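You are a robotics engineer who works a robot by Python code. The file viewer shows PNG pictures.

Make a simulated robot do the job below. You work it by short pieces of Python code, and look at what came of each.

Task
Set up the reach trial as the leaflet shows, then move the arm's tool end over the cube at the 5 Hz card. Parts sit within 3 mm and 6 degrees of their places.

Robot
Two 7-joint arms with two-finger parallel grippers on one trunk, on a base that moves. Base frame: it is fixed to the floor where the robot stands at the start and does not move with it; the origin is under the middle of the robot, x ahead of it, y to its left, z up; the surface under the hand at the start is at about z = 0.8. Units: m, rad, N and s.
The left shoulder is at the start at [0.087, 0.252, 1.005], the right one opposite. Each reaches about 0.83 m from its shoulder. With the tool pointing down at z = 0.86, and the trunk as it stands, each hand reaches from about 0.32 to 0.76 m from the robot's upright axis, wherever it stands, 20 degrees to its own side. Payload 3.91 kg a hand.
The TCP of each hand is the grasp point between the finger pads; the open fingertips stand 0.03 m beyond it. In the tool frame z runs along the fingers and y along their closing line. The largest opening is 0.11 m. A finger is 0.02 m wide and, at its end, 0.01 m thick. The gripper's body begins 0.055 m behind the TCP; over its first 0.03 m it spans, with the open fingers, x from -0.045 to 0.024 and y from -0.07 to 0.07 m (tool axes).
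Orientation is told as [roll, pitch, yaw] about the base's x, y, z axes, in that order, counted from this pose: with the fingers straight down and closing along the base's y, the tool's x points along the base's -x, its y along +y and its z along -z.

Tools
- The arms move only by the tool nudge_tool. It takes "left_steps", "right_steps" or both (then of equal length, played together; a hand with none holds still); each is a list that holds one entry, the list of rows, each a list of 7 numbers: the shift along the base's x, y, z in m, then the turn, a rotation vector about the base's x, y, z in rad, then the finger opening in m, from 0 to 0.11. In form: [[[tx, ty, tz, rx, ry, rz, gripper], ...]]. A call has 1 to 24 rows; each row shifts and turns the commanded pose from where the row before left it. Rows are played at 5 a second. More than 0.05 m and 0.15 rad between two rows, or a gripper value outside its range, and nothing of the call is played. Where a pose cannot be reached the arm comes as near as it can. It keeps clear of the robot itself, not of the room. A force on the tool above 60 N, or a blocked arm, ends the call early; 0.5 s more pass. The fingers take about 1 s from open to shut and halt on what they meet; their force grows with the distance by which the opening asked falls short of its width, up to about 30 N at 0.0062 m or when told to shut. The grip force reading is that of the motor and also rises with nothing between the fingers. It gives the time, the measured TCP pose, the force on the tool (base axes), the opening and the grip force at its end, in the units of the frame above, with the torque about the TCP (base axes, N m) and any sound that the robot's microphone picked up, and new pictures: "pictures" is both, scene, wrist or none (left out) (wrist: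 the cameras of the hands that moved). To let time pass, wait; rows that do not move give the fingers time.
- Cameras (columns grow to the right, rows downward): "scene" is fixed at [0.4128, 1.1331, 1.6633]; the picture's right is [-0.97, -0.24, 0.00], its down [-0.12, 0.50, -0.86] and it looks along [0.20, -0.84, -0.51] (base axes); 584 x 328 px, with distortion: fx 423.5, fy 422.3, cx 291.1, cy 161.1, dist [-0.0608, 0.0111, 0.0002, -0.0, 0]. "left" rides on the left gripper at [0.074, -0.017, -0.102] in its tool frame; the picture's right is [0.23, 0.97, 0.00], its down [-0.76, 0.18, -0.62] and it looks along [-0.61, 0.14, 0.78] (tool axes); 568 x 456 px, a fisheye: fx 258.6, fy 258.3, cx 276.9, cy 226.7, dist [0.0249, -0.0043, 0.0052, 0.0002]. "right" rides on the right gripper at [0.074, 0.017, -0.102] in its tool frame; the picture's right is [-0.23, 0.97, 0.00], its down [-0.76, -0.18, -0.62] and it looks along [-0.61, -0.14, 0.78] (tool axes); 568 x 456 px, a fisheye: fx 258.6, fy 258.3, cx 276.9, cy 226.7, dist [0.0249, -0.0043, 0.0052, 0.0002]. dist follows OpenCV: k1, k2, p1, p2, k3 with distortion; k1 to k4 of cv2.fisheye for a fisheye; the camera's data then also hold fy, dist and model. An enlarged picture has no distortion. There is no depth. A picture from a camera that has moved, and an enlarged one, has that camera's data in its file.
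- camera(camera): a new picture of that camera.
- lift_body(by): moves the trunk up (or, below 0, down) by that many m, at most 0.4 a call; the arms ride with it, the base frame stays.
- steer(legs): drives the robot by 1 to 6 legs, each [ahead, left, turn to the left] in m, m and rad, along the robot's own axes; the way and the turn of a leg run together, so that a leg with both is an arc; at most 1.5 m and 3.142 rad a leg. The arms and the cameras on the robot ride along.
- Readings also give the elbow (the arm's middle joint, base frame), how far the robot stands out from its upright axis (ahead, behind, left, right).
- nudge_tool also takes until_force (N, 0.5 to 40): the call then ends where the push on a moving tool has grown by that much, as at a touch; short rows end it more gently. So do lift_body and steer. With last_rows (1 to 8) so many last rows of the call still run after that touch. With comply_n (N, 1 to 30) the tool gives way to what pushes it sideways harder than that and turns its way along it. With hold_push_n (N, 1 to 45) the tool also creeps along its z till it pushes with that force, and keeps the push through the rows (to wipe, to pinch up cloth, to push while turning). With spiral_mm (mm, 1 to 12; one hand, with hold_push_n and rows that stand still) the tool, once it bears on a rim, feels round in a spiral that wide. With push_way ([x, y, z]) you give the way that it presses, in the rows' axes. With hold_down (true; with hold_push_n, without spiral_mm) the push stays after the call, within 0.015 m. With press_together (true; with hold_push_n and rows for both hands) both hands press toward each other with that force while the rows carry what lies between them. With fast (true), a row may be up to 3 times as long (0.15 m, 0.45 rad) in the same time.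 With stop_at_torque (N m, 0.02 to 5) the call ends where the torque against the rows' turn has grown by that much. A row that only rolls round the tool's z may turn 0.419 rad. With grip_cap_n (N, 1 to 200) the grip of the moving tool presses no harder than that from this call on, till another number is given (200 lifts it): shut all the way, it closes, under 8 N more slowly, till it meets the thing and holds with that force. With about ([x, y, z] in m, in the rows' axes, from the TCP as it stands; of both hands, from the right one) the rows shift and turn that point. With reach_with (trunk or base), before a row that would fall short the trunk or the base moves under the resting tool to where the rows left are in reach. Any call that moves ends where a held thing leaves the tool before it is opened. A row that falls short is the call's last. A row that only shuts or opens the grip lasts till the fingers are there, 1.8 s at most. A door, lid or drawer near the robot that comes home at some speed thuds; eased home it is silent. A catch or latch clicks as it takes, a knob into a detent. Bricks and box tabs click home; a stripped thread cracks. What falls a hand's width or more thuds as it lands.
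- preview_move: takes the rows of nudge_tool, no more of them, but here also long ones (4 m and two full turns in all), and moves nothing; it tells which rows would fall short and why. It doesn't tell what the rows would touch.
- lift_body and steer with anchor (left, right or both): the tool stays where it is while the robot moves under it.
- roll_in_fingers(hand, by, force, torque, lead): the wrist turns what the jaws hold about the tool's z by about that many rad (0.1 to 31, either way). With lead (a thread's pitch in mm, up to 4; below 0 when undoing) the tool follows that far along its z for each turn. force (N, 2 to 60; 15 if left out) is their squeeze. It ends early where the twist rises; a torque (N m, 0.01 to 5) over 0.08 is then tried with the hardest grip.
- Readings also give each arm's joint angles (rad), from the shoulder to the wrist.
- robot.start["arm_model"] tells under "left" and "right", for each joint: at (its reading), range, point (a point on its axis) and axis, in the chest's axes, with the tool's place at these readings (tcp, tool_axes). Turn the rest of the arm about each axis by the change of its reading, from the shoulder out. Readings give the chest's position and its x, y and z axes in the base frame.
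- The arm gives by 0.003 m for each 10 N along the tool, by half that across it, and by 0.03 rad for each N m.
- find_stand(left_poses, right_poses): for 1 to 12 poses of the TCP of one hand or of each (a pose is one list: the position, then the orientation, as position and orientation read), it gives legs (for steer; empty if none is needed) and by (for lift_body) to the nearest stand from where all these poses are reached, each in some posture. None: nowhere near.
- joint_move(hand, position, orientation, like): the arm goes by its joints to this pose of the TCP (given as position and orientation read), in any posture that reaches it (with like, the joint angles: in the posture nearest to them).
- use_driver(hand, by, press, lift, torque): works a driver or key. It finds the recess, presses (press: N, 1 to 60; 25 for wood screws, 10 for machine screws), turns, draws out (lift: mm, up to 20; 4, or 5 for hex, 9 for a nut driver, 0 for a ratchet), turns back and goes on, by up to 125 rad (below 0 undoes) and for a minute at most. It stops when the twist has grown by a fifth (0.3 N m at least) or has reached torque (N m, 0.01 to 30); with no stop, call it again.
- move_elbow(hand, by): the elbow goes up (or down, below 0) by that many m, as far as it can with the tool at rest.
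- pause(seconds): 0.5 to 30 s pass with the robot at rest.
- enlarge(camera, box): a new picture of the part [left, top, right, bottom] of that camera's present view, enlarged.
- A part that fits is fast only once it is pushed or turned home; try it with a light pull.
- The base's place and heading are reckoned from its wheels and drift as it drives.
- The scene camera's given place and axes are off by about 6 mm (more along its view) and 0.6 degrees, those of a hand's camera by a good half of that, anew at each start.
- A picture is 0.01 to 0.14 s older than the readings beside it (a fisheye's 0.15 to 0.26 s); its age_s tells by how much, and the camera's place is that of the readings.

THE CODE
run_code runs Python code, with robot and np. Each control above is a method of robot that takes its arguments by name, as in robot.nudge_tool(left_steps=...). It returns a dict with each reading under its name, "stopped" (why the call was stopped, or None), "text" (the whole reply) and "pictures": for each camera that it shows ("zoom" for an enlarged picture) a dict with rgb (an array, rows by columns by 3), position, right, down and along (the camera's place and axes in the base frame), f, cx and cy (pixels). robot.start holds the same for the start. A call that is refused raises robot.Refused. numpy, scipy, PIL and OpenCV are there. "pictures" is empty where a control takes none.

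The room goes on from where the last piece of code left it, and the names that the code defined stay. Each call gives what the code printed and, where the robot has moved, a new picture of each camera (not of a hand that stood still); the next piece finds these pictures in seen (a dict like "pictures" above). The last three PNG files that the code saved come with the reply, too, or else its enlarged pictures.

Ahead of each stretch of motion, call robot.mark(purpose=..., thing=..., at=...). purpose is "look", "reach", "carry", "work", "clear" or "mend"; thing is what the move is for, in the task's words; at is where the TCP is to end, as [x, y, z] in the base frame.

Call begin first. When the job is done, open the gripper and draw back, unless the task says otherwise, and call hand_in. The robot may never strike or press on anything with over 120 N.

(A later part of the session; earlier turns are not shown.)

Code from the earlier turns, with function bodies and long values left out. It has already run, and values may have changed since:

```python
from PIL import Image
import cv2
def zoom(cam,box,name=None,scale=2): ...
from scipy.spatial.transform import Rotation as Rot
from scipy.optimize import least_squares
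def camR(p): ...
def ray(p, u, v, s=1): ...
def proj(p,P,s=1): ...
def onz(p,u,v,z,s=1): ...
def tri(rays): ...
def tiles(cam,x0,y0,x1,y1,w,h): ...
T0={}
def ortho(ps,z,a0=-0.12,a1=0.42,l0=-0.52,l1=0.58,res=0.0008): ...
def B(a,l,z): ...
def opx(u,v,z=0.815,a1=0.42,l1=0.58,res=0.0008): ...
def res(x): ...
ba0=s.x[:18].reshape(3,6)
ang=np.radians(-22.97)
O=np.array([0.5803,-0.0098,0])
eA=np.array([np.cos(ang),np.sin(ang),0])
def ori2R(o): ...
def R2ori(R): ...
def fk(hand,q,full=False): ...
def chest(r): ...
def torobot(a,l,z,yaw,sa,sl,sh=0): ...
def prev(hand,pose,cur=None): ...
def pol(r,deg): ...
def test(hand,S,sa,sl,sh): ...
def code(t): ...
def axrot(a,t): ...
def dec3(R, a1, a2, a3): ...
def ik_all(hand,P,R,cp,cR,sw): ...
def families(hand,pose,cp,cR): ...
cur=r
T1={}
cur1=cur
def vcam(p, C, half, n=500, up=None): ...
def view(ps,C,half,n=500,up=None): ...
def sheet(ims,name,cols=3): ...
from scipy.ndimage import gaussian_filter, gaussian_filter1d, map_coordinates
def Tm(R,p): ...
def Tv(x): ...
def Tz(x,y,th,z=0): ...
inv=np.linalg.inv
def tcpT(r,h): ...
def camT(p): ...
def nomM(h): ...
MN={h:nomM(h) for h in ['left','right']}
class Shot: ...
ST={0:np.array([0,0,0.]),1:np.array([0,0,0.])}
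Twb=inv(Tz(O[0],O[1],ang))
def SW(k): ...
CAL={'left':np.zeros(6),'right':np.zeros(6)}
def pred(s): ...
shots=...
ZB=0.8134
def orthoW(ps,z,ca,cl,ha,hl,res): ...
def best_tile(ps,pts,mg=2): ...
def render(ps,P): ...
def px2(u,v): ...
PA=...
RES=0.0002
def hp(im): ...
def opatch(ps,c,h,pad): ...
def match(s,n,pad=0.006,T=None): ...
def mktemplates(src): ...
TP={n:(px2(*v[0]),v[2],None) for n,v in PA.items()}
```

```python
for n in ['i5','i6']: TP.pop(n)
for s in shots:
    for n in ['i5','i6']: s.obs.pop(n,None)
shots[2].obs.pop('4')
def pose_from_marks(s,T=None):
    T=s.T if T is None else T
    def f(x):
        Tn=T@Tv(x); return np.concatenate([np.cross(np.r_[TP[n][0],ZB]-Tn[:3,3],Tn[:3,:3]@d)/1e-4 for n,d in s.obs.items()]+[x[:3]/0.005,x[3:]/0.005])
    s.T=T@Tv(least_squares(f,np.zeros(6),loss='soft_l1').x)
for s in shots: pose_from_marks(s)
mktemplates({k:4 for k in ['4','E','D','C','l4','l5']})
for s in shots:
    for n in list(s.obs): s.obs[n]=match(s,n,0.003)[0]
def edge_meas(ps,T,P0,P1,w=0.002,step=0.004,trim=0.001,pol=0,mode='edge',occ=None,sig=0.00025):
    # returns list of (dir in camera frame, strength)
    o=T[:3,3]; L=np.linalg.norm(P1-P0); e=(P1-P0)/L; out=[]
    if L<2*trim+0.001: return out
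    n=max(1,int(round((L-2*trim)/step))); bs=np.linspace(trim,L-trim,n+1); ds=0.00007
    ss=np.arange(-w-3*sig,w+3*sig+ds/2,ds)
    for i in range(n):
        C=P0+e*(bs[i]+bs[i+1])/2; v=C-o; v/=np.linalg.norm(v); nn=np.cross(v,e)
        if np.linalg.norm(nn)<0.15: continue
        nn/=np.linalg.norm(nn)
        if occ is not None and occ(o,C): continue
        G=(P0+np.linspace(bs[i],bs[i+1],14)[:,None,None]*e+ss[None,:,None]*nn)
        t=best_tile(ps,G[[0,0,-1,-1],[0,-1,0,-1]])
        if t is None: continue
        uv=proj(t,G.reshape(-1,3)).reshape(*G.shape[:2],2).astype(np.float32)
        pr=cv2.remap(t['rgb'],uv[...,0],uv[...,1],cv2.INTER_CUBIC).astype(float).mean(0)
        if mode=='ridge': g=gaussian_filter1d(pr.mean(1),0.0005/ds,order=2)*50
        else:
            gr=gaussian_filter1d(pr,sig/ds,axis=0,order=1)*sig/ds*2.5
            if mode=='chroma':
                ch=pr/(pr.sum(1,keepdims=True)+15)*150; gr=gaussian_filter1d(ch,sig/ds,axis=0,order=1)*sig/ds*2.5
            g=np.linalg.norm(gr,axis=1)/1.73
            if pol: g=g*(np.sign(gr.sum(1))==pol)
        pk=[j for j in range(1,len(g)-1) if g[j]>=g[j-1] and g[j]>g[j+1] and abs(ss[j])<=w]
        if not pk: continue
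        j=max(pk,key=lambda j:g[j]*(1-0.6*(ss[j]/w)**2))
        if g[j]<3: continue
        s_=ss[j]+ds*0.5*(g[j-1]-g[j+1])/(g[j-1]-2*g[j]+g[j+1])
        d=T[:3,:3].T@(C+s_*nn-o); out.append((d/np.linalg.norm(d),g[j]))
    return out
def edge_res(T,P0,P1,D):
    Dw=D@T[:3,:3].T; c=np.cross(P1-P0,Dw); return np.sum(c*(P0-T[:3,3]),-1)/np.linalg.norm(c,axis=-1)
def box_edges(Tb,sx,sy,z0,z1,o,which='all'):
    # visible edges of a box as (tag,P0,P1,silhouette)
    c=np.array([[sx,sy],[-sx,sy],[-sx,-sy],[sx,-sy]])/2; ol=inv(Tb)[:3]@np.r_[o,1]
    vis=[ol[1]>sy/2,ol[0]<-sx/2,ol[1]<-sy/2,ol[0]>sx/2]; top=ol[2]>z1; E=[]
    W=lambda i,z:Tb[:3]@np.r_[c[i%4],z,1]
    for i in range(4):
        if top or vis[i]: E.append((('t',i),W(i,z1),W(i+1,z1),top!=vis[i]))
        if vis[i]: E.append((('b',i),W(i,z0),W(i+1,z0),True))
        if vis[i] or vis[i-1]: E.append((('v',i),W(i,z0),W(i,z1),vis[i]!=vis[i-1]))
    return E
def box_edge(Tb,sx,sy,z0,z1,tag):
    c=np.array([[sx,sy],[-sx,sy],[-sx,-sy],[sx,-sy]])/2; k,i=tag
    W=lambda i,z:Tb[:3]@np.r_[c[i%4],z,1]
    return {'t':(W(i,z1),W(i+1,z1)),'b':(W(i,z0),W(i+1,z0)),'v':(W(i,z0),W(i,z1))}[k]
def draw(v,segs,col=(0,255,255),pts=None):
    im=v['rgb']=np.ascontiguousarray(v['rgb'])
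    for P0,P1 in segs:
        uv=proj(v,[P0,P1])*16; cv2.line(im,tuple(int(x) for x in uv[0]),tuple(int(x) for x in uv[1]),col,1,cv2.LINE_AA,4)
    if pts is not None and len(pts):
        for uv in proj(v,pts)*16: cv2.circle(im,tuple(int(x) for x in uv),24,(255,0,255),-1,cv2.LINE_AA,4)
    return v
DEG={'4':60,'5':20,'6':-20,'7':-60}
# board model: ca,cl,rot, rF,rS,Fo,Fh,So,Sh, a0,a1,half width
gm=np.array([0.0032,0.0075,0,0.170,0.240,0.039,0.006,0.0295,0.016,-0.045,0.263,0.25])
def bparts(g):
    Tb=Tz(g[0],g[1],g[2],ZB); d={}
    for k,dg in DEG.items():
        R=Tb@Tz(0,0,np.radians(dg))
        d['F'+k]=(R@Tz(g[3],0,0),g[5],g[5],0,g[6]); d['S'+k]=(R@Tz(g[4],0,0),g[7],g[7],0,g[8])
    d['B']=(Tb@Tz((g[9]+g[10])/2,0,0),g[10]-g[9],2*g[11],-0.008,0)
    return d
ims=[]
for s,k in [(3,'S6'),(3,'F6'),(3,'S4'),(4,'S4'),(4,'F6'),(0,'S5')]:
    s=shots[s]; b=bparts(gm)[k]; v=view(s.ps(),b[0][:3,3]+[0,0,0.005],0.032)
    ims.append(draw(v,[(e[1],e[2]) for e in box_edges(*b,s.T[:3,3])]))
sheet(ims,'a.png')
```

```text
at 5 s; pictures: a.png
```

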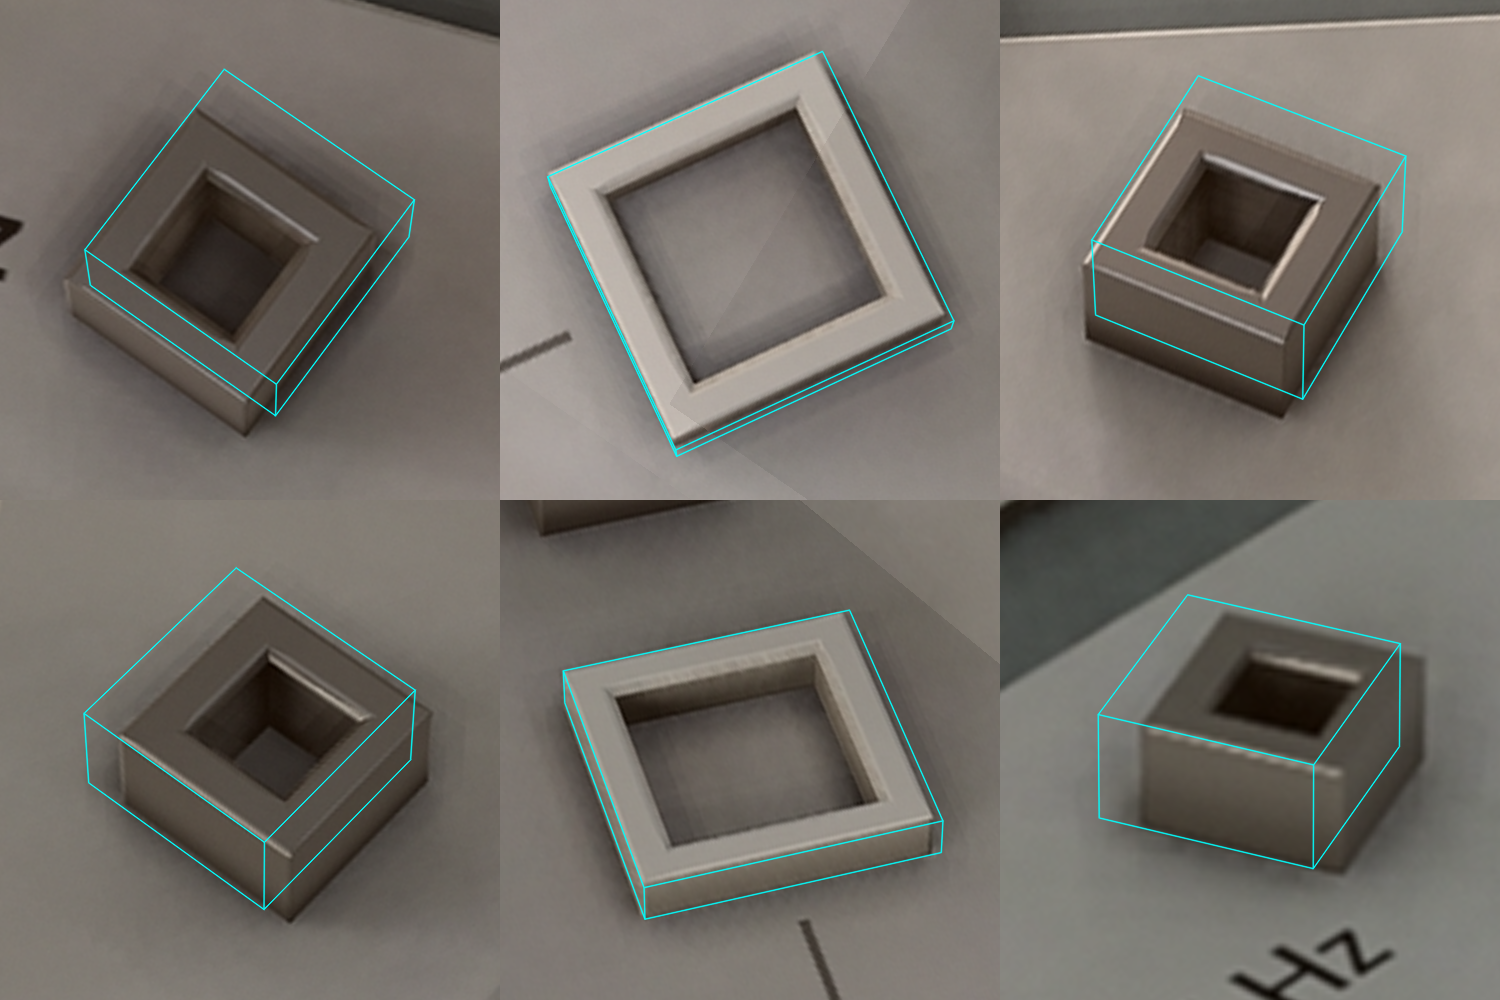

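```python
def ray_box(o,P,Tb,lo,hi,tmax=0.995):
    Ti=inv(Tb); a=Ti[:3]@np.r_[o,1]; b=Ti[:3]@np.r_[P,1]; d=b-a; d[np.abs(d)<1e-12]=1e-12
    t1=(np.array(lo)-a)/d; t2=(np.array(hi)-a)/d
    tn=np.minimum(t1,t2).max(); tf=np.maximum(t1,t2).min()
    return tn<tf and tf>0 and tn<tmax
def gripper_boxes(w,m=0.0):
    bx=[([-0.047-m,-0.072-m,-0.125],[0.026+m,0.072+m,-0.055+m])]
    for sg in (1,-1):
        for (t,x,z0,z1) in [(0.012,0.011,0.005,0.03),(0.022,0.013,-0.055,0.012)]:
            ys=sorted([sg*(w/2-m*0.5),sg*(w/2+t+m)]); bx.append(([-x-m,ys[0],z0],[x+m,ys[1],z1+m]))
    return bx
OCC={}  # name -> list of (T,lo,hi)
OCC['toy']=[(np.eye(4),[-0.027,-0.235,0.885],[0.027,0.028,0.935]),(np.eye(4),[-0.028,-0.028,0.81],[0.028,0.028,0.90]),(np.eye(4),[-0.011,-0.173,0.93],[0.011,-0.15,0.955])]
def mkocc(s,extra=(),skip=()):
    bl=[b for k,v in OCC.items() if k not in skip for b in v]+list(extra)
    if s.cam!='scene':
        Tt=s.T@inv(MN[s.cam]@Tv(CAL[s.cam])); bl+=[(Tt,lo,hi) for lo,hi in gripper_boxes(getattr(s,'w',0.11),getattr(s,'m',0.003))]
    return lambda o,C:any(ray_box(o,C,*b) for b in bl)
# shift world so the board model is at the origin
sh=np.array([gm[0],gm[1],0]); 
for s in shots: s.T=Tz(-sh[0],-sh[1],0)@s.T
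for n in TP: TP[n]=(TP[n][0]-sh[:2],TP[n][1],TP[n][2])
gm[:3]=0; gm[4]=0.235; gm[5]=0.0385; gm[7]=0.029
def measure_board(s,w=0.0015,keys=None):
    s.eo=[]; occ=mkocc(s); ps=s.ps(); o=s.T[:3,3]
    for k,b in bparts(gm).items():
        if keys is not None and k not in keys: continue
        for tag,P0,P1,sil in box_edges(*b,o):
            if k=='B':
                if not(sil and tag[0]=='t'): continue
                m=edge_meas(ps,s.T,P0,P1,w*1.5,step=0.02,trim=0.005,occ=occ)
            elif sil and (k[0]=='S' or tag[0]=='t'): m=edge_meas(ps,s.T,P0,P1,w,step=0.009,trim=0.002,occ=occ)
            else: continue
            if m: s.eo.append((k,tag,np.array([a for a,_ in m])))
def BA(shots,verbose=True,sp=0.0007,sr=0.002):
    global gm,ZB
    ns=len(shots); tn=list(TP); sts=sorted(ST)
    def unpack(x):
        i=0; Ts=[s.T@Tv(x[6*j:6*j+6]) for j,s in enumerate(shots)]; i=6*ns
        g=gm.copy(); g[3:]+=x[i:i+9]; i+=9
        cs={n:TP[n][0]+x[i+2*j:i+2*j+2] for j,n in enumerate(tn)}; i+=2*len(tn)
        cal={'left':x[i:i+6],'right':x[i+6:i+12]}; i+=12
        st={k:x[i+3*j:i+3*j+3] for j,k in enumerate(sts)}; i+=3*len(sts)
        return Ts,g,cs,cal,st,x[i]
    def f(x,parts=False):
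        Ts,g,cs,cal,st,dz=unpack(x); bp=bparts(g); r=[]; pe=[]
        for s,T in zip(shots,Ts):
            k=2 if s.cam=='scene' else 1
            for n,d in s.obs.items(): r.append(np.cross(np.r_[cs[n],ZB]-T[:3,3],T[:3,:3]@d)/(0.00008*k))
            for kk,tag,D in s.eo: r.append(edge_res(T,*box_edge(*bp[kk],tag),D)/(0.0003*k))
            if s.cam!='scene':
                E=inv(Tz(*st[s.stand],-dz)@Twb@s.Tc@Tv(cal[s.cam]))@T
                e=np.r_[E[:3,3],Rot.from_matrix(E[:3,:3]).as_rotvec()]; pe.append(e); r.append(e/np.r_[[sp]*3,[sr]*3])
        for h in cal: r.append(cal[h]/np.r_[[0.003]*3,[0.005]*3])
        r.append([(g[11]-0.25)/0.0003,(g[3]-0.17)/0.0002,(g[4]-0.235)/0.0002])
        for k in sts: r.append(st[k]/np.array([0.03,0.03,0.05]))
        for fn in EXTRA: r.append(fn(cal))
        return pe if parts else np.concatenate(r)
    x0=np.r_[np.zeros(6*ns+9+2*len(tn)),CAL['left'],CAL['right'],np.concatenate([ST[k] for k in sts]),0]
    so=least_squares(f,x0,loss='soft_l1',x_scale=0.001,max_nfev=30)
    Ts,g,cs,cal,st,dz=unpack(so.x); pe=f(so.x,True)
    for s,T in zip(shots,Ts): s.T=Tz(0,0,0,dz)@T
    gm=g; ZB+=dz
    for n in tn: TP[n]=(cs[n],TP[n][1],TP[n][2])
    CAL.update(cal); ST.update(st)
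    if verbose:
        print('med',np.median(np.abs(so.fun)),'gm',gm,'ZB',ZB); print(CAL,ST)
        for s,e in zip([s for s in shots if s.cam!='scene'],pe): print(s.name,np.round(e*1000,1))
EXTRA=[]
for it in range(2):
    for s in shots: measure_board(s,0.0015 if it==0 else 0.001)
    BA(shots)
ims=[]
for s,k in [(3,'S6'),(3,'F6'),(3,'S4'),(4,'S4'),(4,'F6'),(1,'S7')]:
    s=shots[s]; b=bparts(gm)[k]; v=view(s.ps(),b[0][:3,3]+[0,0,0.005],0.032)
    ims.append(draw(v,[(e[1],e[2]) for e in box_edges(*b,s.T[:3,3])]))
sheet(ims,'a.png')
```

```text
med 0.25370976641352194 gm [ 0.      0.      0.      0.17    0.2351  0.0379  0.007   0.028   0.0158 -0.0444  0.2641  0.2491] ZB 0.8136020071093648
{'left': array([-0.0009, -0.0018,  0.0016, -0.0013, -0.0052, -0.0003]), 'right': array([ 0.0008,  0.0013, -0.0021,  0.0002,  0.0047,  0.0005])} {0: array([-0.0012, -0.0007,  0.0006]), 1: array([-0.0054, -0.0099,  0.0034])}
R0 [-0.4 -0.5 -0.6 -0.5  0.4 -1.4]
L0 [ 0.   0.8  0.6 -0.4  0.4 -1. ]
R1 [0.5 0.7 0.4 0.5 0.1 1.6]
L1 [-0.1 -1.3 -0.4  0.2 -1.1  0.9]
med 0.2894514432094196 gm [ 0.      0.      0.      0.1701  0.2351  0.0379  0.007   0.0278  0.016  -0.0444  0.2642  0.2493] ZB 0.8134547605264587
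{'left': array([-0.0007, -0.0018,  0.0016, -0.0014, -0.005 , -0.0002]), 'right': array([ 0.0007,  0.0014, -0.0021,  0.0001,  0.0051,  0.0006])} {0: array([-0.0012, -0.001 ,  0.0008]), 1: array([-0.0057, -0.0102,  0.0033])}
R0 [-0.4 -0.5 -0.5 -0.1  0.5 -1.4]
L0 [ 0.1  0.8  0.5 -0.4  0.4 -0.8]
R1 [0.5 0.7 0.3 0.1 0.1 1.6]
L1 [-0.1 -1.2 -0.4  0.2 -1.   0.8]
at 5 s; pictures: a.png
```

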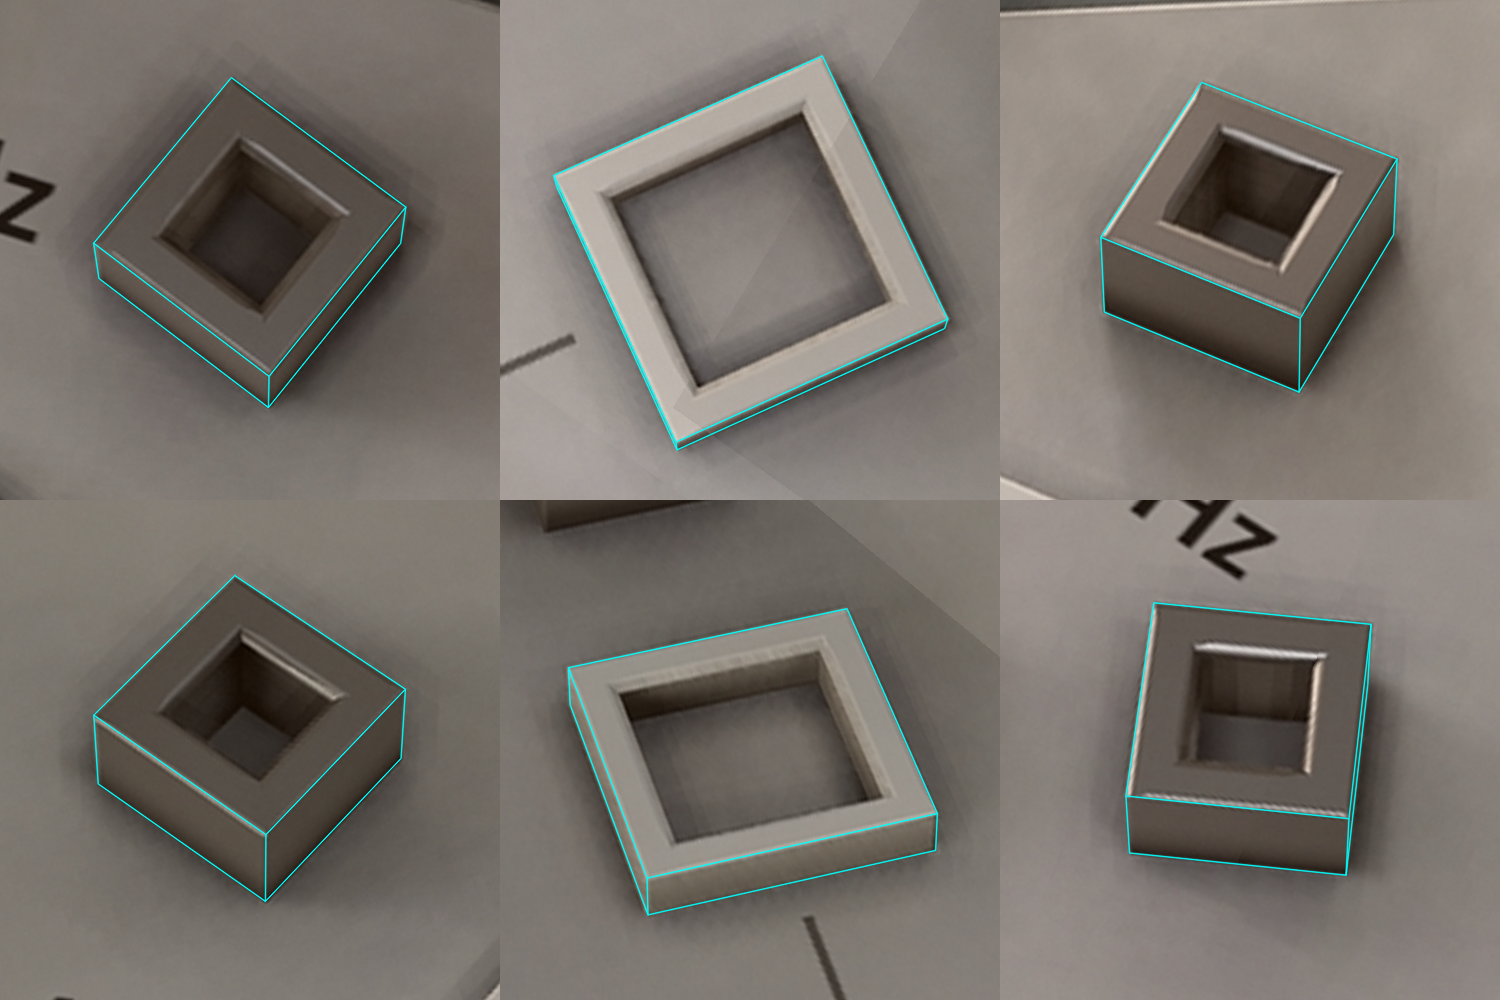

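```python
def toolps(s):
    return s.ps(MN[s.cam]@Tv(CAL[s.cam]))
ims=[]
for s in (shots[3],shots[4]):
    ps=toolps(s)
    for sg in (-1,1):
        v=view(ps,[0,sg*0.057,0.015],0.03,n=700,up=[0,0,-1.])
        y=sg*0.055; y2=sg*0.065
        c=[[0.01,y,-0.02],[0.01,y,0.03],[-0.01,y,0.03],[-0.01,y,-0.02]]
        ims.append(draw(v,[(c[i],c[i+1]) for i in range(3)]+[([0.01,y,0.03],[0.01,y2,0.03])]))
sheet(ims,'a.png',2); FV=ims
```

```text
at 5 s; pictures: a.png
```

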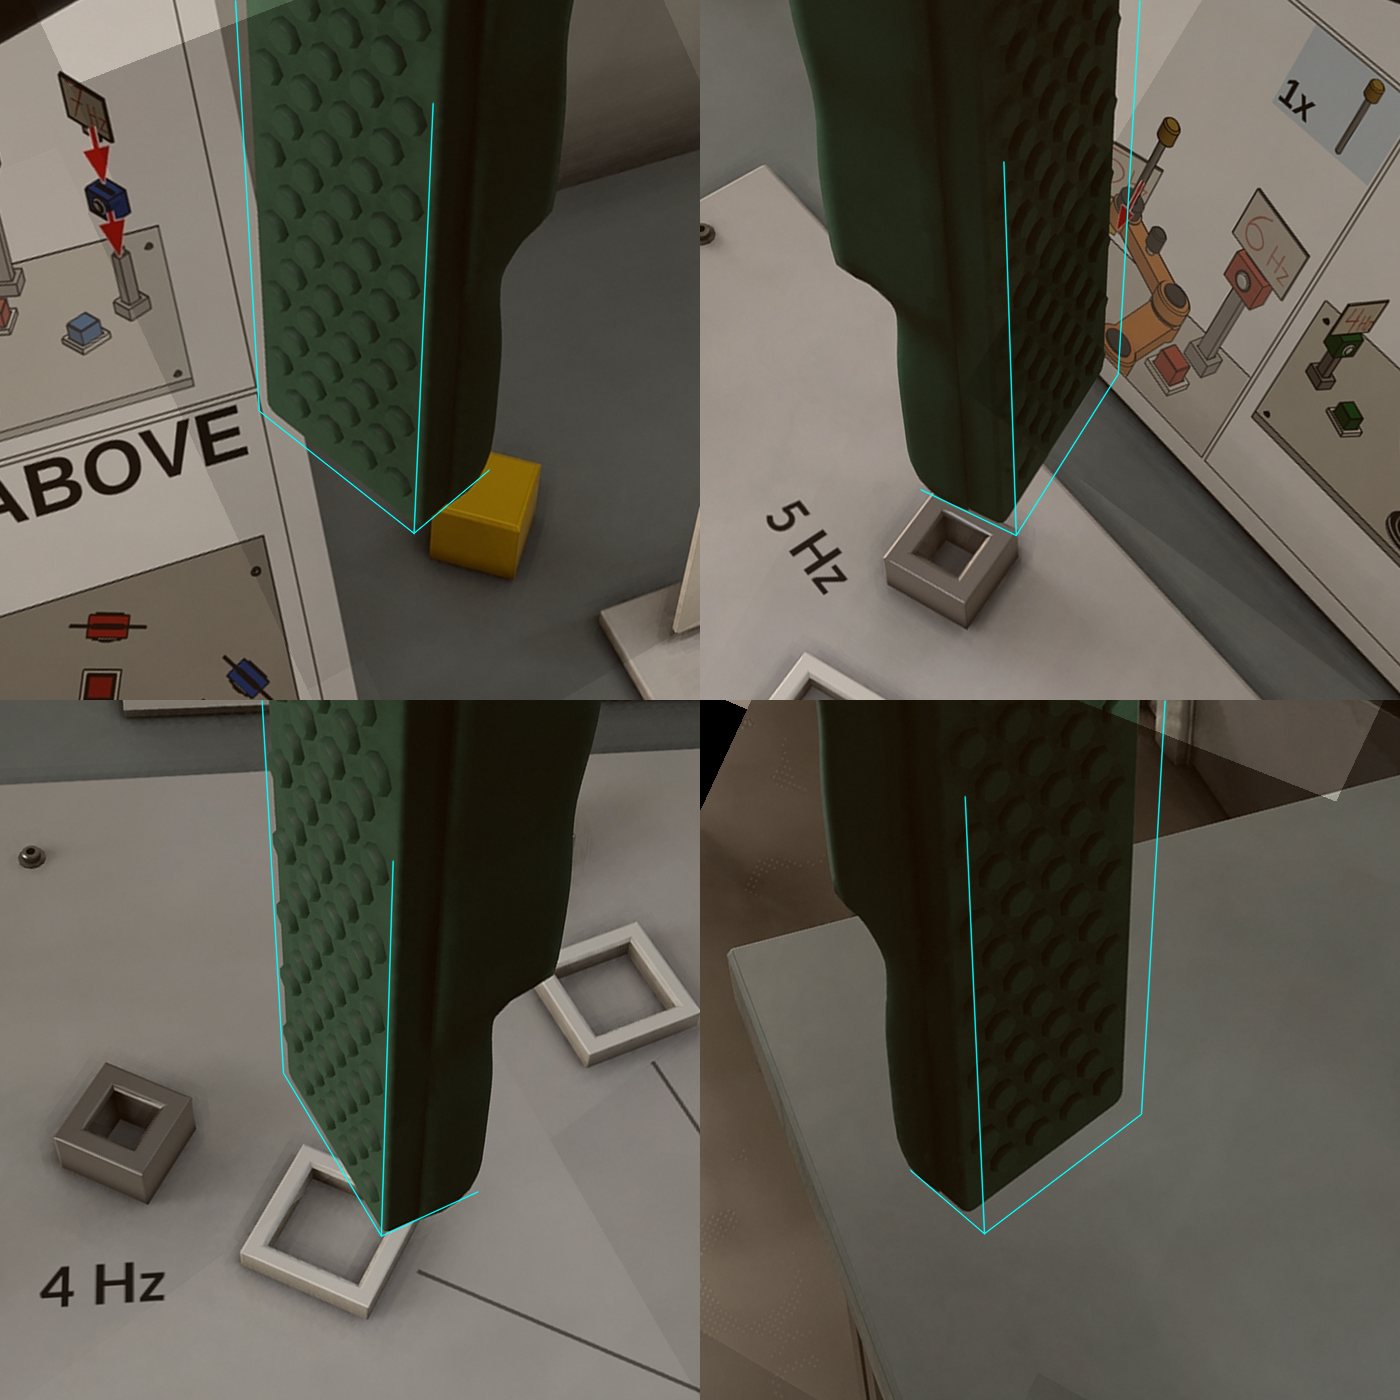

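```python
FO=[]
for v,h,sg,nr,fr in [(FV[0],'right',-1,(418,524),(266,408)),(FV[1],'right',1,(303,524),(404,368)),(FV[2],'left',-1,(386,533),(288,374)),(FV[3],'left',1,(270,513),(423,400))]:
    Rm=(MN[h]@Tv(CAL[h]))[:3,:3]
    for sx,px in ((1,nr),(-1,fr)): FO.append((h,sx,sg,0.055,Rm.T@ray(v,*px)[1]))
def fing(cal,show=False):
    A=[];b=[]
    for h,sx,sg,hw,d in FO:
        M=MN[h]@Tv(cal[h]); dw=M[:3,:3]@d; K=np.eye(3)-np.outer(dw,dw)
        A.append(K@np.diag([sx,sg,1.])/0.00025); b.append(K@(np.array([sx*0.01,sg*(hw+0.001),0.03])-M[:3,3])/0.00025)
    A.append(np.diag([1/0.0005,1/0.0007,1/0.0005])); b.append(np.zeros(3))
    A=np.vstack(A); b=np.concatenate(b); x=np.linalg.lstsq(A,-b,rcond=None)[0]
    if show: print('finger dims off',x,np.round(A@x+b,1))
    return A@x+b
EXTRA=[fing]
BA(shots); fing(CAL,True)
for h in MN: print(h,(MN[h]@Tv(CAL[h]))[:3,3])
ZT=ZB-0.008
def fit_box(ss,p0,dims,z0,free='xyt',ws=(0.004,0.002,0.001),mode='chroma',skip=(),only_sil=True,extra=(),verbose=True,tags=None):
    # p0=(a,l,yaw); dims=(sx,sy,h)
    x=np.array([*p0,*dims,z0],float); idx={'x':0,'y':1,'t':2,'a':3,'b':4,'h':5,'z':6}; fi=[idx[c] for c in free]
    mk=lambda x:(Tz(x[0],x[1],x[2],x[6]),x[3],x[4],0,x[5])
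    for w in ws:
        ob=[]
        for s in ss:
            occ=mkocc(s,extra,skip); ps=s.ps()
            for tag,P0,P1,sil in box_edges(*mk(x),s.T[:3,3]):
                if only_sil and not sil: continue
                if tags is not None and tag[0] not in tags: continue
                m=edge_meas(ps,s.T,P0,P1,w,step=0.005,trim=0.0015,occ=occ,mode=mode)
                if m: ob.append((s,tag,np.array([a for a,_ in m])))
        def f(d):
            y=x.copy(); y[fi]+=d
            return np.concatenate([edge_res(s.T,*box_edge(*mk(y),tag),D)/(0.0002*(2 if s.cam=='scene' else 1)) for s,tag,D in ob]+[d/np.array([0.2 if i==2 else 0.01 for i in fi])])
        so=least_squares(f,np.zeros(len(fi)),loss='cauchy' if w<0.003 else 'soft_l1',x_scale=0.001); x[fi]+=so.x
    if verbose: print(np.round(x[:2],4),round(np.degrees(x[2]),1),x[3:],'n',len(so.fun),'med %.2f'%np.median(np.abs(so.fun)))
    return x,mk(x)
def show_box(s,b,half=0.035,n=380):
    v=view(s.ps(),b[0][:3,3]+[0,0,(b[3]+b[4])/2],half,n); return draw(v,[(e[1],e[2]) for e in box_edges(*b,s.T[:3,3])])
PT={}
init={'rcube':((0.008,-0.373,0),(0.025,0.025,0.025),[0,1,2,3]),'ycube':((0.379,-0.282,45),(0.025,0.025,0.025),[1,2,3,4]),'bcube':((-0.018,0.297,-15),(0.025,0.025,0.025),[0,1,2,3,4]),'gcube':((0.274,0.489,-20),(0.025,0.025,0.025),[0,1,3]),
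'bhead':((0.0704,0.3088,15),(0.023,0.04,0.028),[0,1,3,4]),'ghead':((0.1684,0.3765,0),(0.023,0.04,0.028),[0,1,3,4]),'rhead':((0.3046,0.4233,55),(0.023,0.04,0.028),[0,1,3])}
ims=[]
for k,(p,d,si) in init.items():
    print(k,end=' '); PT[k],b=fit_box([shots[i] for i in si],(p[0],p[1],np.radians(p[2])),d,ZT,'xytabhz',ws=(0.005,0.003,0.002,0.001))
    ims+= [show_box(shots[si[0]],b),show_box(shots[si[-1]],b)]
sheet(ims,'a.png',4)
```

```text
med 0.2877658885274984 gm [ 0.      0.      0.      0.1701  0.235   0.0379  0.007   0.0278  0.016  -0.0444  0.2642  0.2492] ZB 0.8128844461591462
{'left': array([-0.0017, -0.0022,  0.0023, -0.0014, -0.0046, -0.0018]), 'right': array([ 0.0003,  0.0013, -0.0016,  0.    ,  0.0056, -0.0001])} {0: array([-0.0015, -0.0006, -0.0002]), 1: array([-0.0062, -0.0096,  0.0023])}
R0 [-0.5 -0.4 -0.2 -0.1  0.4 -1.5]
L0 [ 0.2  0.7  0.2 -0.4  0.5 -0.1]
R1 [0.4 0.8 0.7 0.  0.1 1.5]
L1 [ 0.  -1.3 -0.7  0.1 -0.9  1.6]
finger dims off [-0.0003  0.     -0.    ] [ 0.1  0.3  0.2 -0.1 -0.6 -0.4  0.  -0.   0.   0.1  0.3 -0.  -0.6  0.5 -0.1 -0.3 -0.3 -0.2  0.6 -0.3  0.5  0.1 -0.   0.1 -0.6  0.1 -0. ]
left [ 0.073  -0.0199 -0.1002]
right [ 0.0734  0.0166 -0.1023]
rcube [ 0.0093 -0.3751] 1.9 [0.0254 0.0261 0.0235 0.8015] n 111 med 0.52
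ycube [ 0.384  -0.2809] 49.6 [0.0261 0.0259 0.0251 0.8029] n 44 med 0.22
bcube [-0.019   0.2967] -14.1 [0.0258 0.0255 0.0238 0.8017] n 108 med 0.43
gcube [0.274  0.4908] -24.1 [0.0277 0.0253 0.0225 0.8019] n 41 med 0.14
bhead [0.0721 0.3092] 16.1 [0.0237 0.0399 0.0293 0.801 ] n 123 med 0.45
ghead [0.1701 0.3778] 3.4 [0.0237 0.0395 0.0301 0.8005] n 79 med 0.23
rhead [0.3064 0.425 ] 53.0 [0.0235 0.0455 0.0251 0.8012] n 45 med 0.26
at 5 s; pictures: a.png
```

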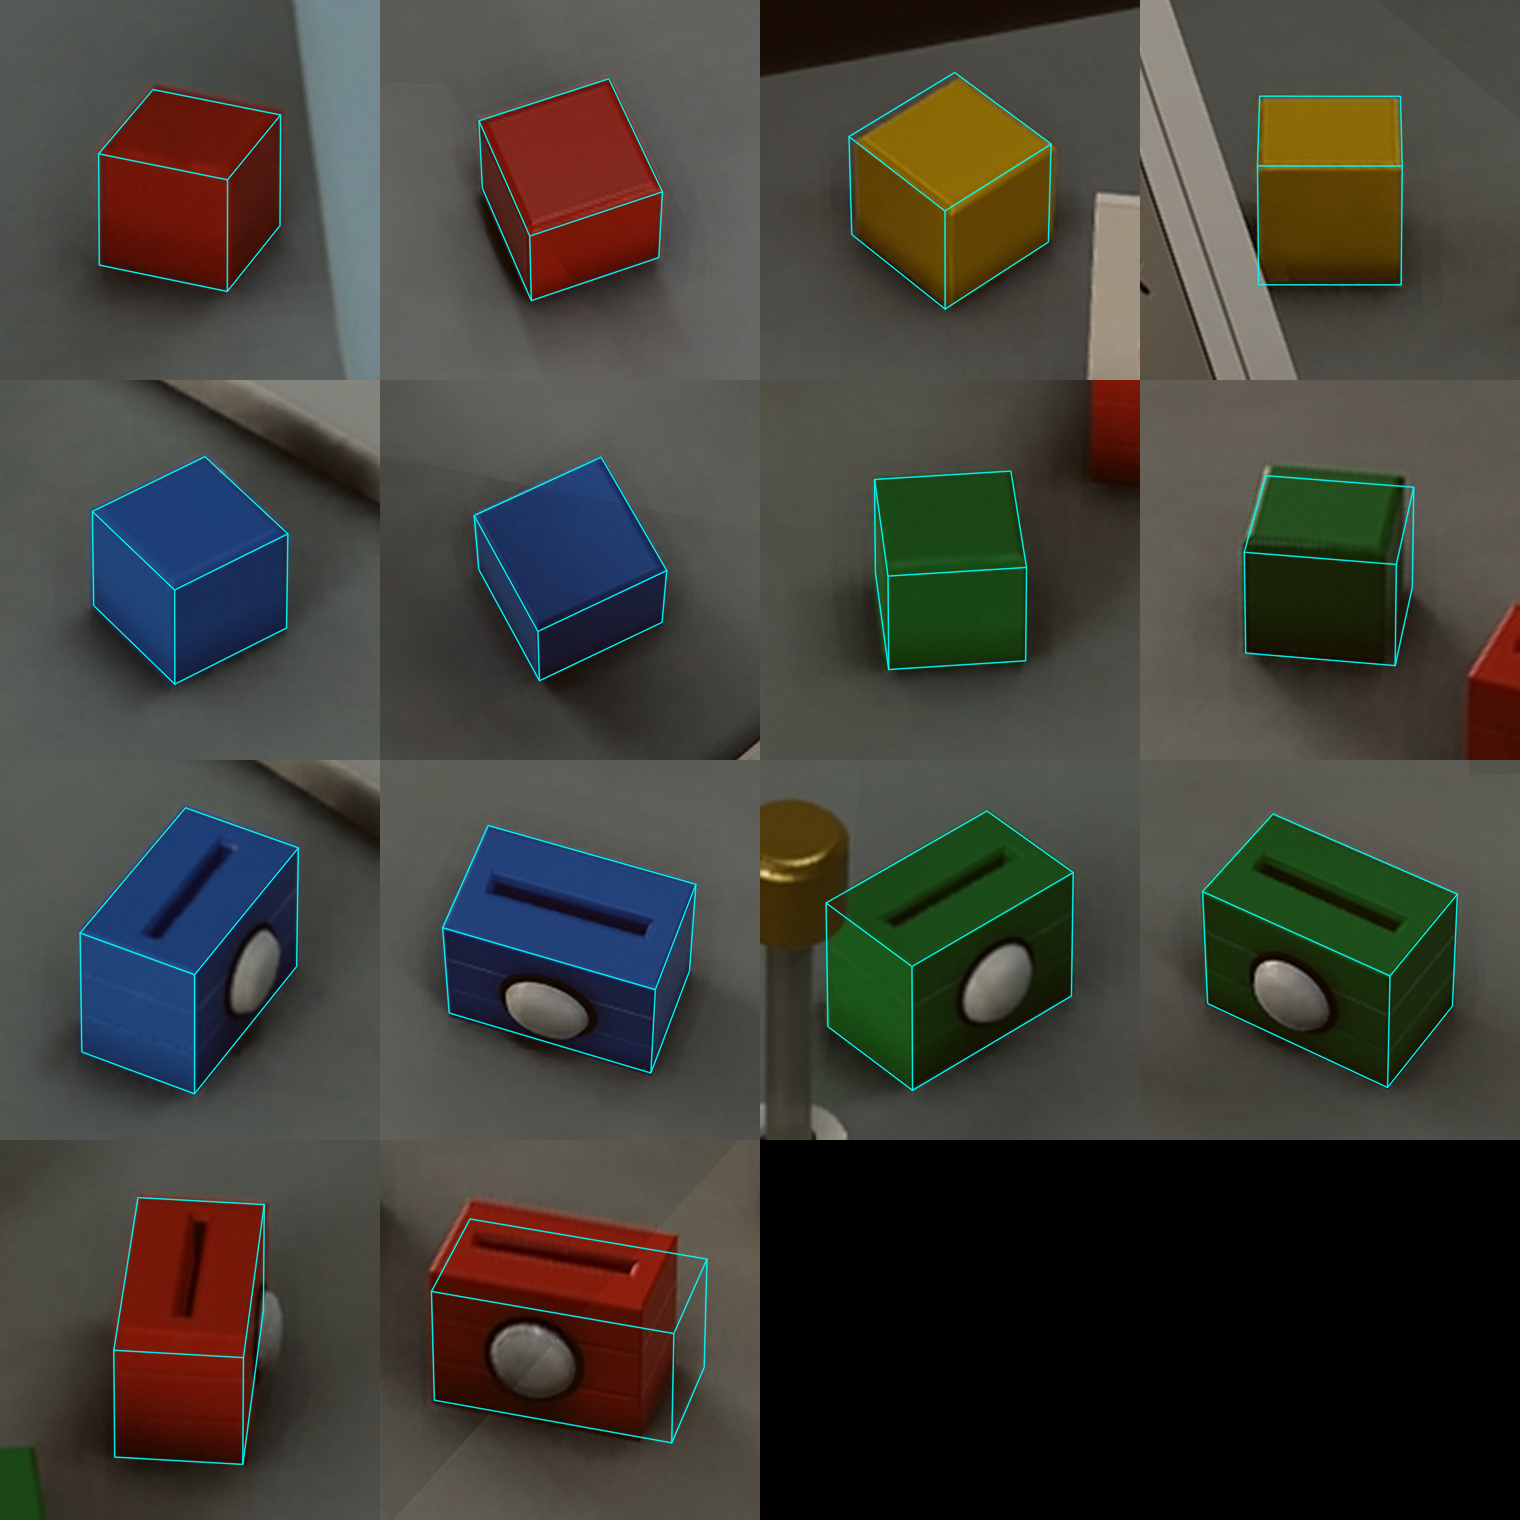

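```python
ZT=ZB-0.012
for k,(p,d,si) in init.items():
    d=(0.025,0.025,0.025) if 'cube' in k else (0.024,0.04,0.03)
    print(k,end=' '); PT[k],b=fit_box([shots[i] for i in si],PT[k][:3],d,ZT,'xyt',ws=(0.004,0.002,0.001))
PT['yhead'],b=fit_box([shots[0]],(0.385,0.443,np.radians(85)),(0.024,0.04,0.03),ZT,'xyt',ws=(0.008,0.005,0.003,0.001))
ims=[show_box(shots[0],b,n=500)]
VP=[view(shots[0].ps(),[0.135,-0.40,0.86],0.075),view(shots[2].ps(),[0.135,-0.40,0.86],0.085),view(shots[1].ps(),[0.135,-0.40,0.86],0.10),view(shots[0].ps(),[0.28,-0.40,0.84],0.1),view(shots[1].ps(),[0.24,-0.355,0.84],0.05)]
sheet(ims+VP,'a.png')
VL=[view(shots[0].ps(),[0.36,-0.0,0.91],0.25,n=750),view(shots[3].ps(),[0.36,-0.2,0.87],0.14,n=750)]
sheet(VL,'b.png',2)
```

```text
rcube [ 0.0092 -0.3752] 3.7 [0.025  0.025  0.025  0.8009] n 99 med 1.08
ycube [ 0.3857 -0.283 ] 49.4 [0.025  0.025  0.025  0.8009] n 31 med 0.40
bcube [-0.0192  0.2968] -13.7 [0.025  0.025  0.025  0.8009] n 91 med 1.18
gcube [0.2729 0.4913] -24.6 [0.025  0.025  0.025  0.8009] n 34 med 0.94
bhead [0.072  0.3092] 15.9 [0.024  0.04   0.03   0.8009] n 113 med 0.83
ghead [0.17   0.3778] 3.0 [0.024  0.04   0.03   0.8009] n 75 med 0.88
rhead [0.3041 0.4262] 52.4 [0.024  0.04   0.03   0.8009] n 38 med 0.58
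[0.3856 0.452 ] 81.8 [0.024  0.04   0.03   0.8009] n 35 med 0.35
at 5 s; pictures: a.png, b.png
```

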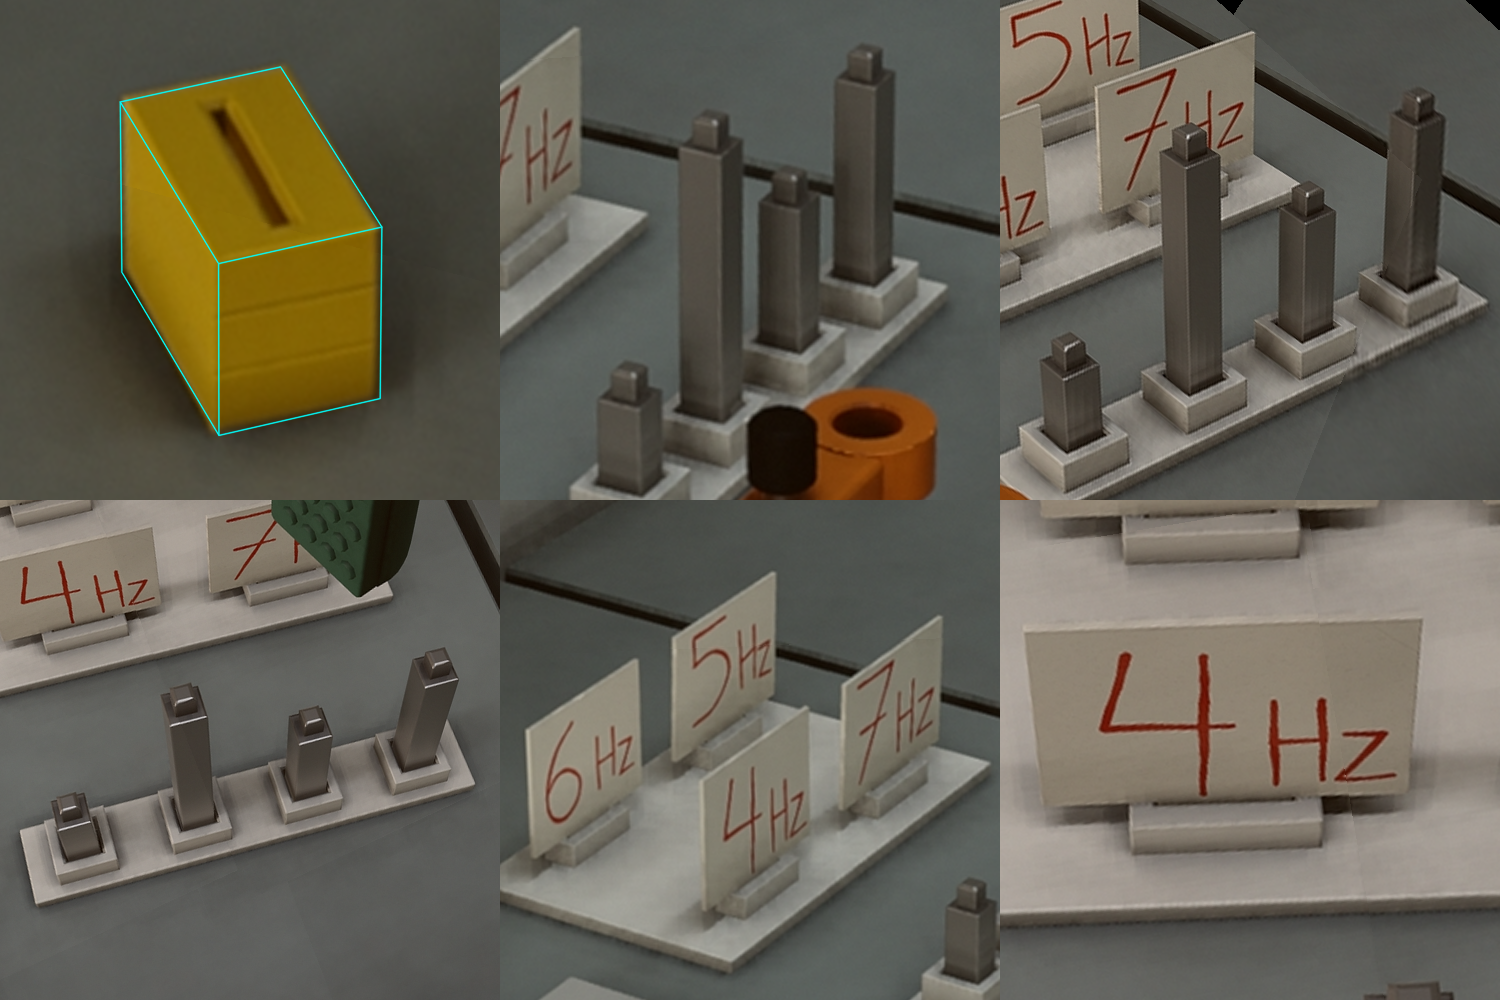

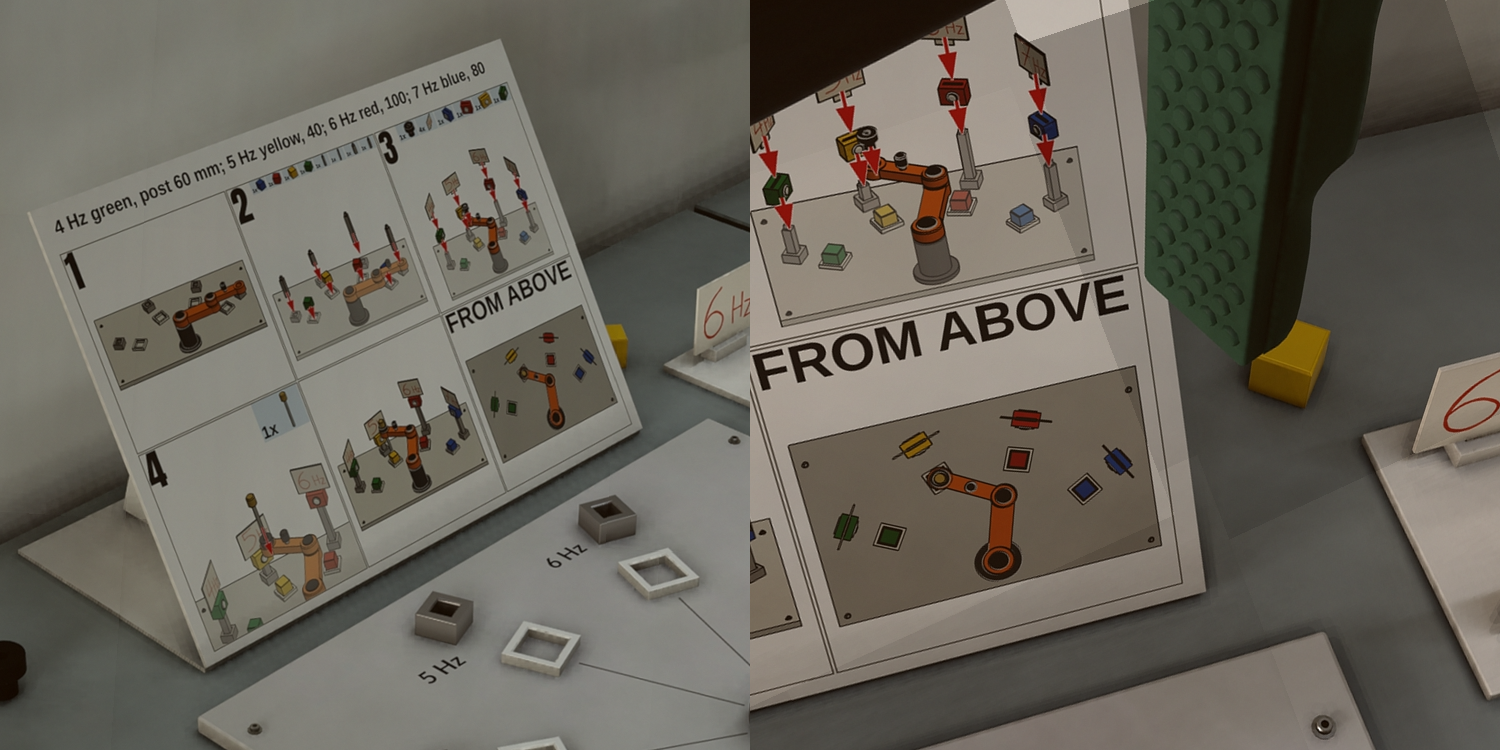

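```python
def T3(*a): 
    X,e=tri([ray(v,u,w) for v,u,w in a]); return X,e
print('p40',T3((VP[0],128,367),(VP[1],68,339),(VP[2],68,301)))
print('p100',T3((VP[0],210,115),(VP[1],189,130),(VP[2],182,192)))
print('p60',T3((VP[0],290,173),(VP[1],306,187),(VP[2],311,215)))
print('p80',T3((VP[0],364,49),(VP[1],417,94),(VP[2],438,157)))
print('c4 tl',T3((VP[3],200,283),(VP[4],25,132))); print('c4 tr',T3((VP[3],307,208),(VP[4],421,119)))
print('c4 bl',T3((VP[3],203,409),(VP[4],45,306))); print('c4 br',T3((VP[3],308,329),(VP[4],408,293)))
print('c7 tl',T3((VP[3],342,186),(VP[1],96,86))); print('c7 tr',T3((VP[3],441,117),(VP[1],253,32)))
for nm,u,v in [('c6 tl',28,229),('c6 tr',137,160),('c5 tl',172,137),('c5 tr',274,73)]: print(nm,onz(VP[3],u,v,0.8585))
print('leaf br',T3((VL[0],641,429),(VL[1],455,591))); print('leaf mid r',T3((VL[0],572,255),(VL[1],388,265)))
print('leaf bl',onz(VL[0],205,667,0.808),'base rear',onz(VL[0],19,551,0.804))
for nm,(u,v),l in [('tr',(500,40),-0.207),('tl',(28,213),0.207),('prop',(126,510),0.15)]:
    o,d=ray(VL[0],u,v); print(nm,o+d*(l-o[1])/d[1])
for k,(a,l,h) in {'p40':(0.135,-0.325,0.04),'p100':(0.135,-0.375,0.1),'p60':(0.135,-0.425,0.06),'p80':(0.135,-0.475,0.08)}.items():
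    print(k,end=' '); PT[k],b=fit_box([shots[i] for i in (0,1,2)],(a,l,0),(0.012,0.012,h-0.014),ZT+0.018,'xytabh',ws=(0.002,0.001),mode='edge',tags='vt')
    ims.append(show_box(shots[1],b,0.05)); ims.append(show_box(shots[2],b,0.05))
sheet(ims[1:],'a.png',4)
```

```text
p40 (array([ 0.1354, -0.3255,  0.8553]), [0.0001, 0.0002, 0.0002])
p100 (array([ 0.1352, -0.3754,  0.9152]), [0.0002, 0.0003, 0.0004])
p60 (array([ 0.1349, -0.425 ,  0.8751]), [0.0006, 0.0004, 0.0002])
p80 (array([ 0.135 , -0.475 ,  0.8951]), [0.0002, 0.0002, 0.0001])
c4 tl (array([ 0.2465, -0.3123,  0.8719]), [0.0001, 0.0001])
c4 tr (array([ 0.2457, -0.3882,  0.8723]), [0.0001, 0.0001])
c4 bl (array([ 0.245 , -0.3126,  0.8174]), [0.0007, 0.0007])
c4 br (array([ 0.244 , -0.388 ,  0.8188]), [0.001, 0.001])
c7 tl (array([ 0.2455, -0.4137,  0.8721]), [0.0004, 0.0004])
c7 tr (array([ 0.2435, -0.488 ,  0.873 ]), [0.0001, 0.0001])
c6 tl [ 0.3437 -0.3373  0.8585]
c6 tr [ 0.3424 -0.4129  0.8585]
c5 tl [ 0.3424 -0.4388  0.8585]
c5 tr [ 0.3407 -0.515   0.8585]
leaf br (array([ 0.2963, -0.2132,  0.8052]), [0.0002, 0.0002])
leaf mid r (array([ 0.3632, -0.2061,  0.9263]), [0.0007, 0.0007])
leaf bl [0.3029 0.2087 0.808 ] base rear [0.494  0.2032 0.804 ]
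tr [ 0.4372 -0.207   1.0697]
tl [0.4499 0.207  1.068 ]
prop [0.4443 0.15   0.8341]
p40 [ 0.1344 -0.325 ] -0.4 [0.0142 0.0137 0.0281 0.8189] n 47 med 0.53
p100 [ 0.1353 -0.3757] -1.2 [0.0143 0.0136 0.0856 0.8189] n 107 med 0.24
p60 [ 0.1348 -0.4252] -4.0 [0.0129 0.0148 0.0454 0.8189] n 58 med 0.22
p80 [ 0.1347 -0.475 ] -0.9 [0.0137 0.014  0.0679 0.8189] n 93 med 0.43
at 5 s; pictures: a.png
```

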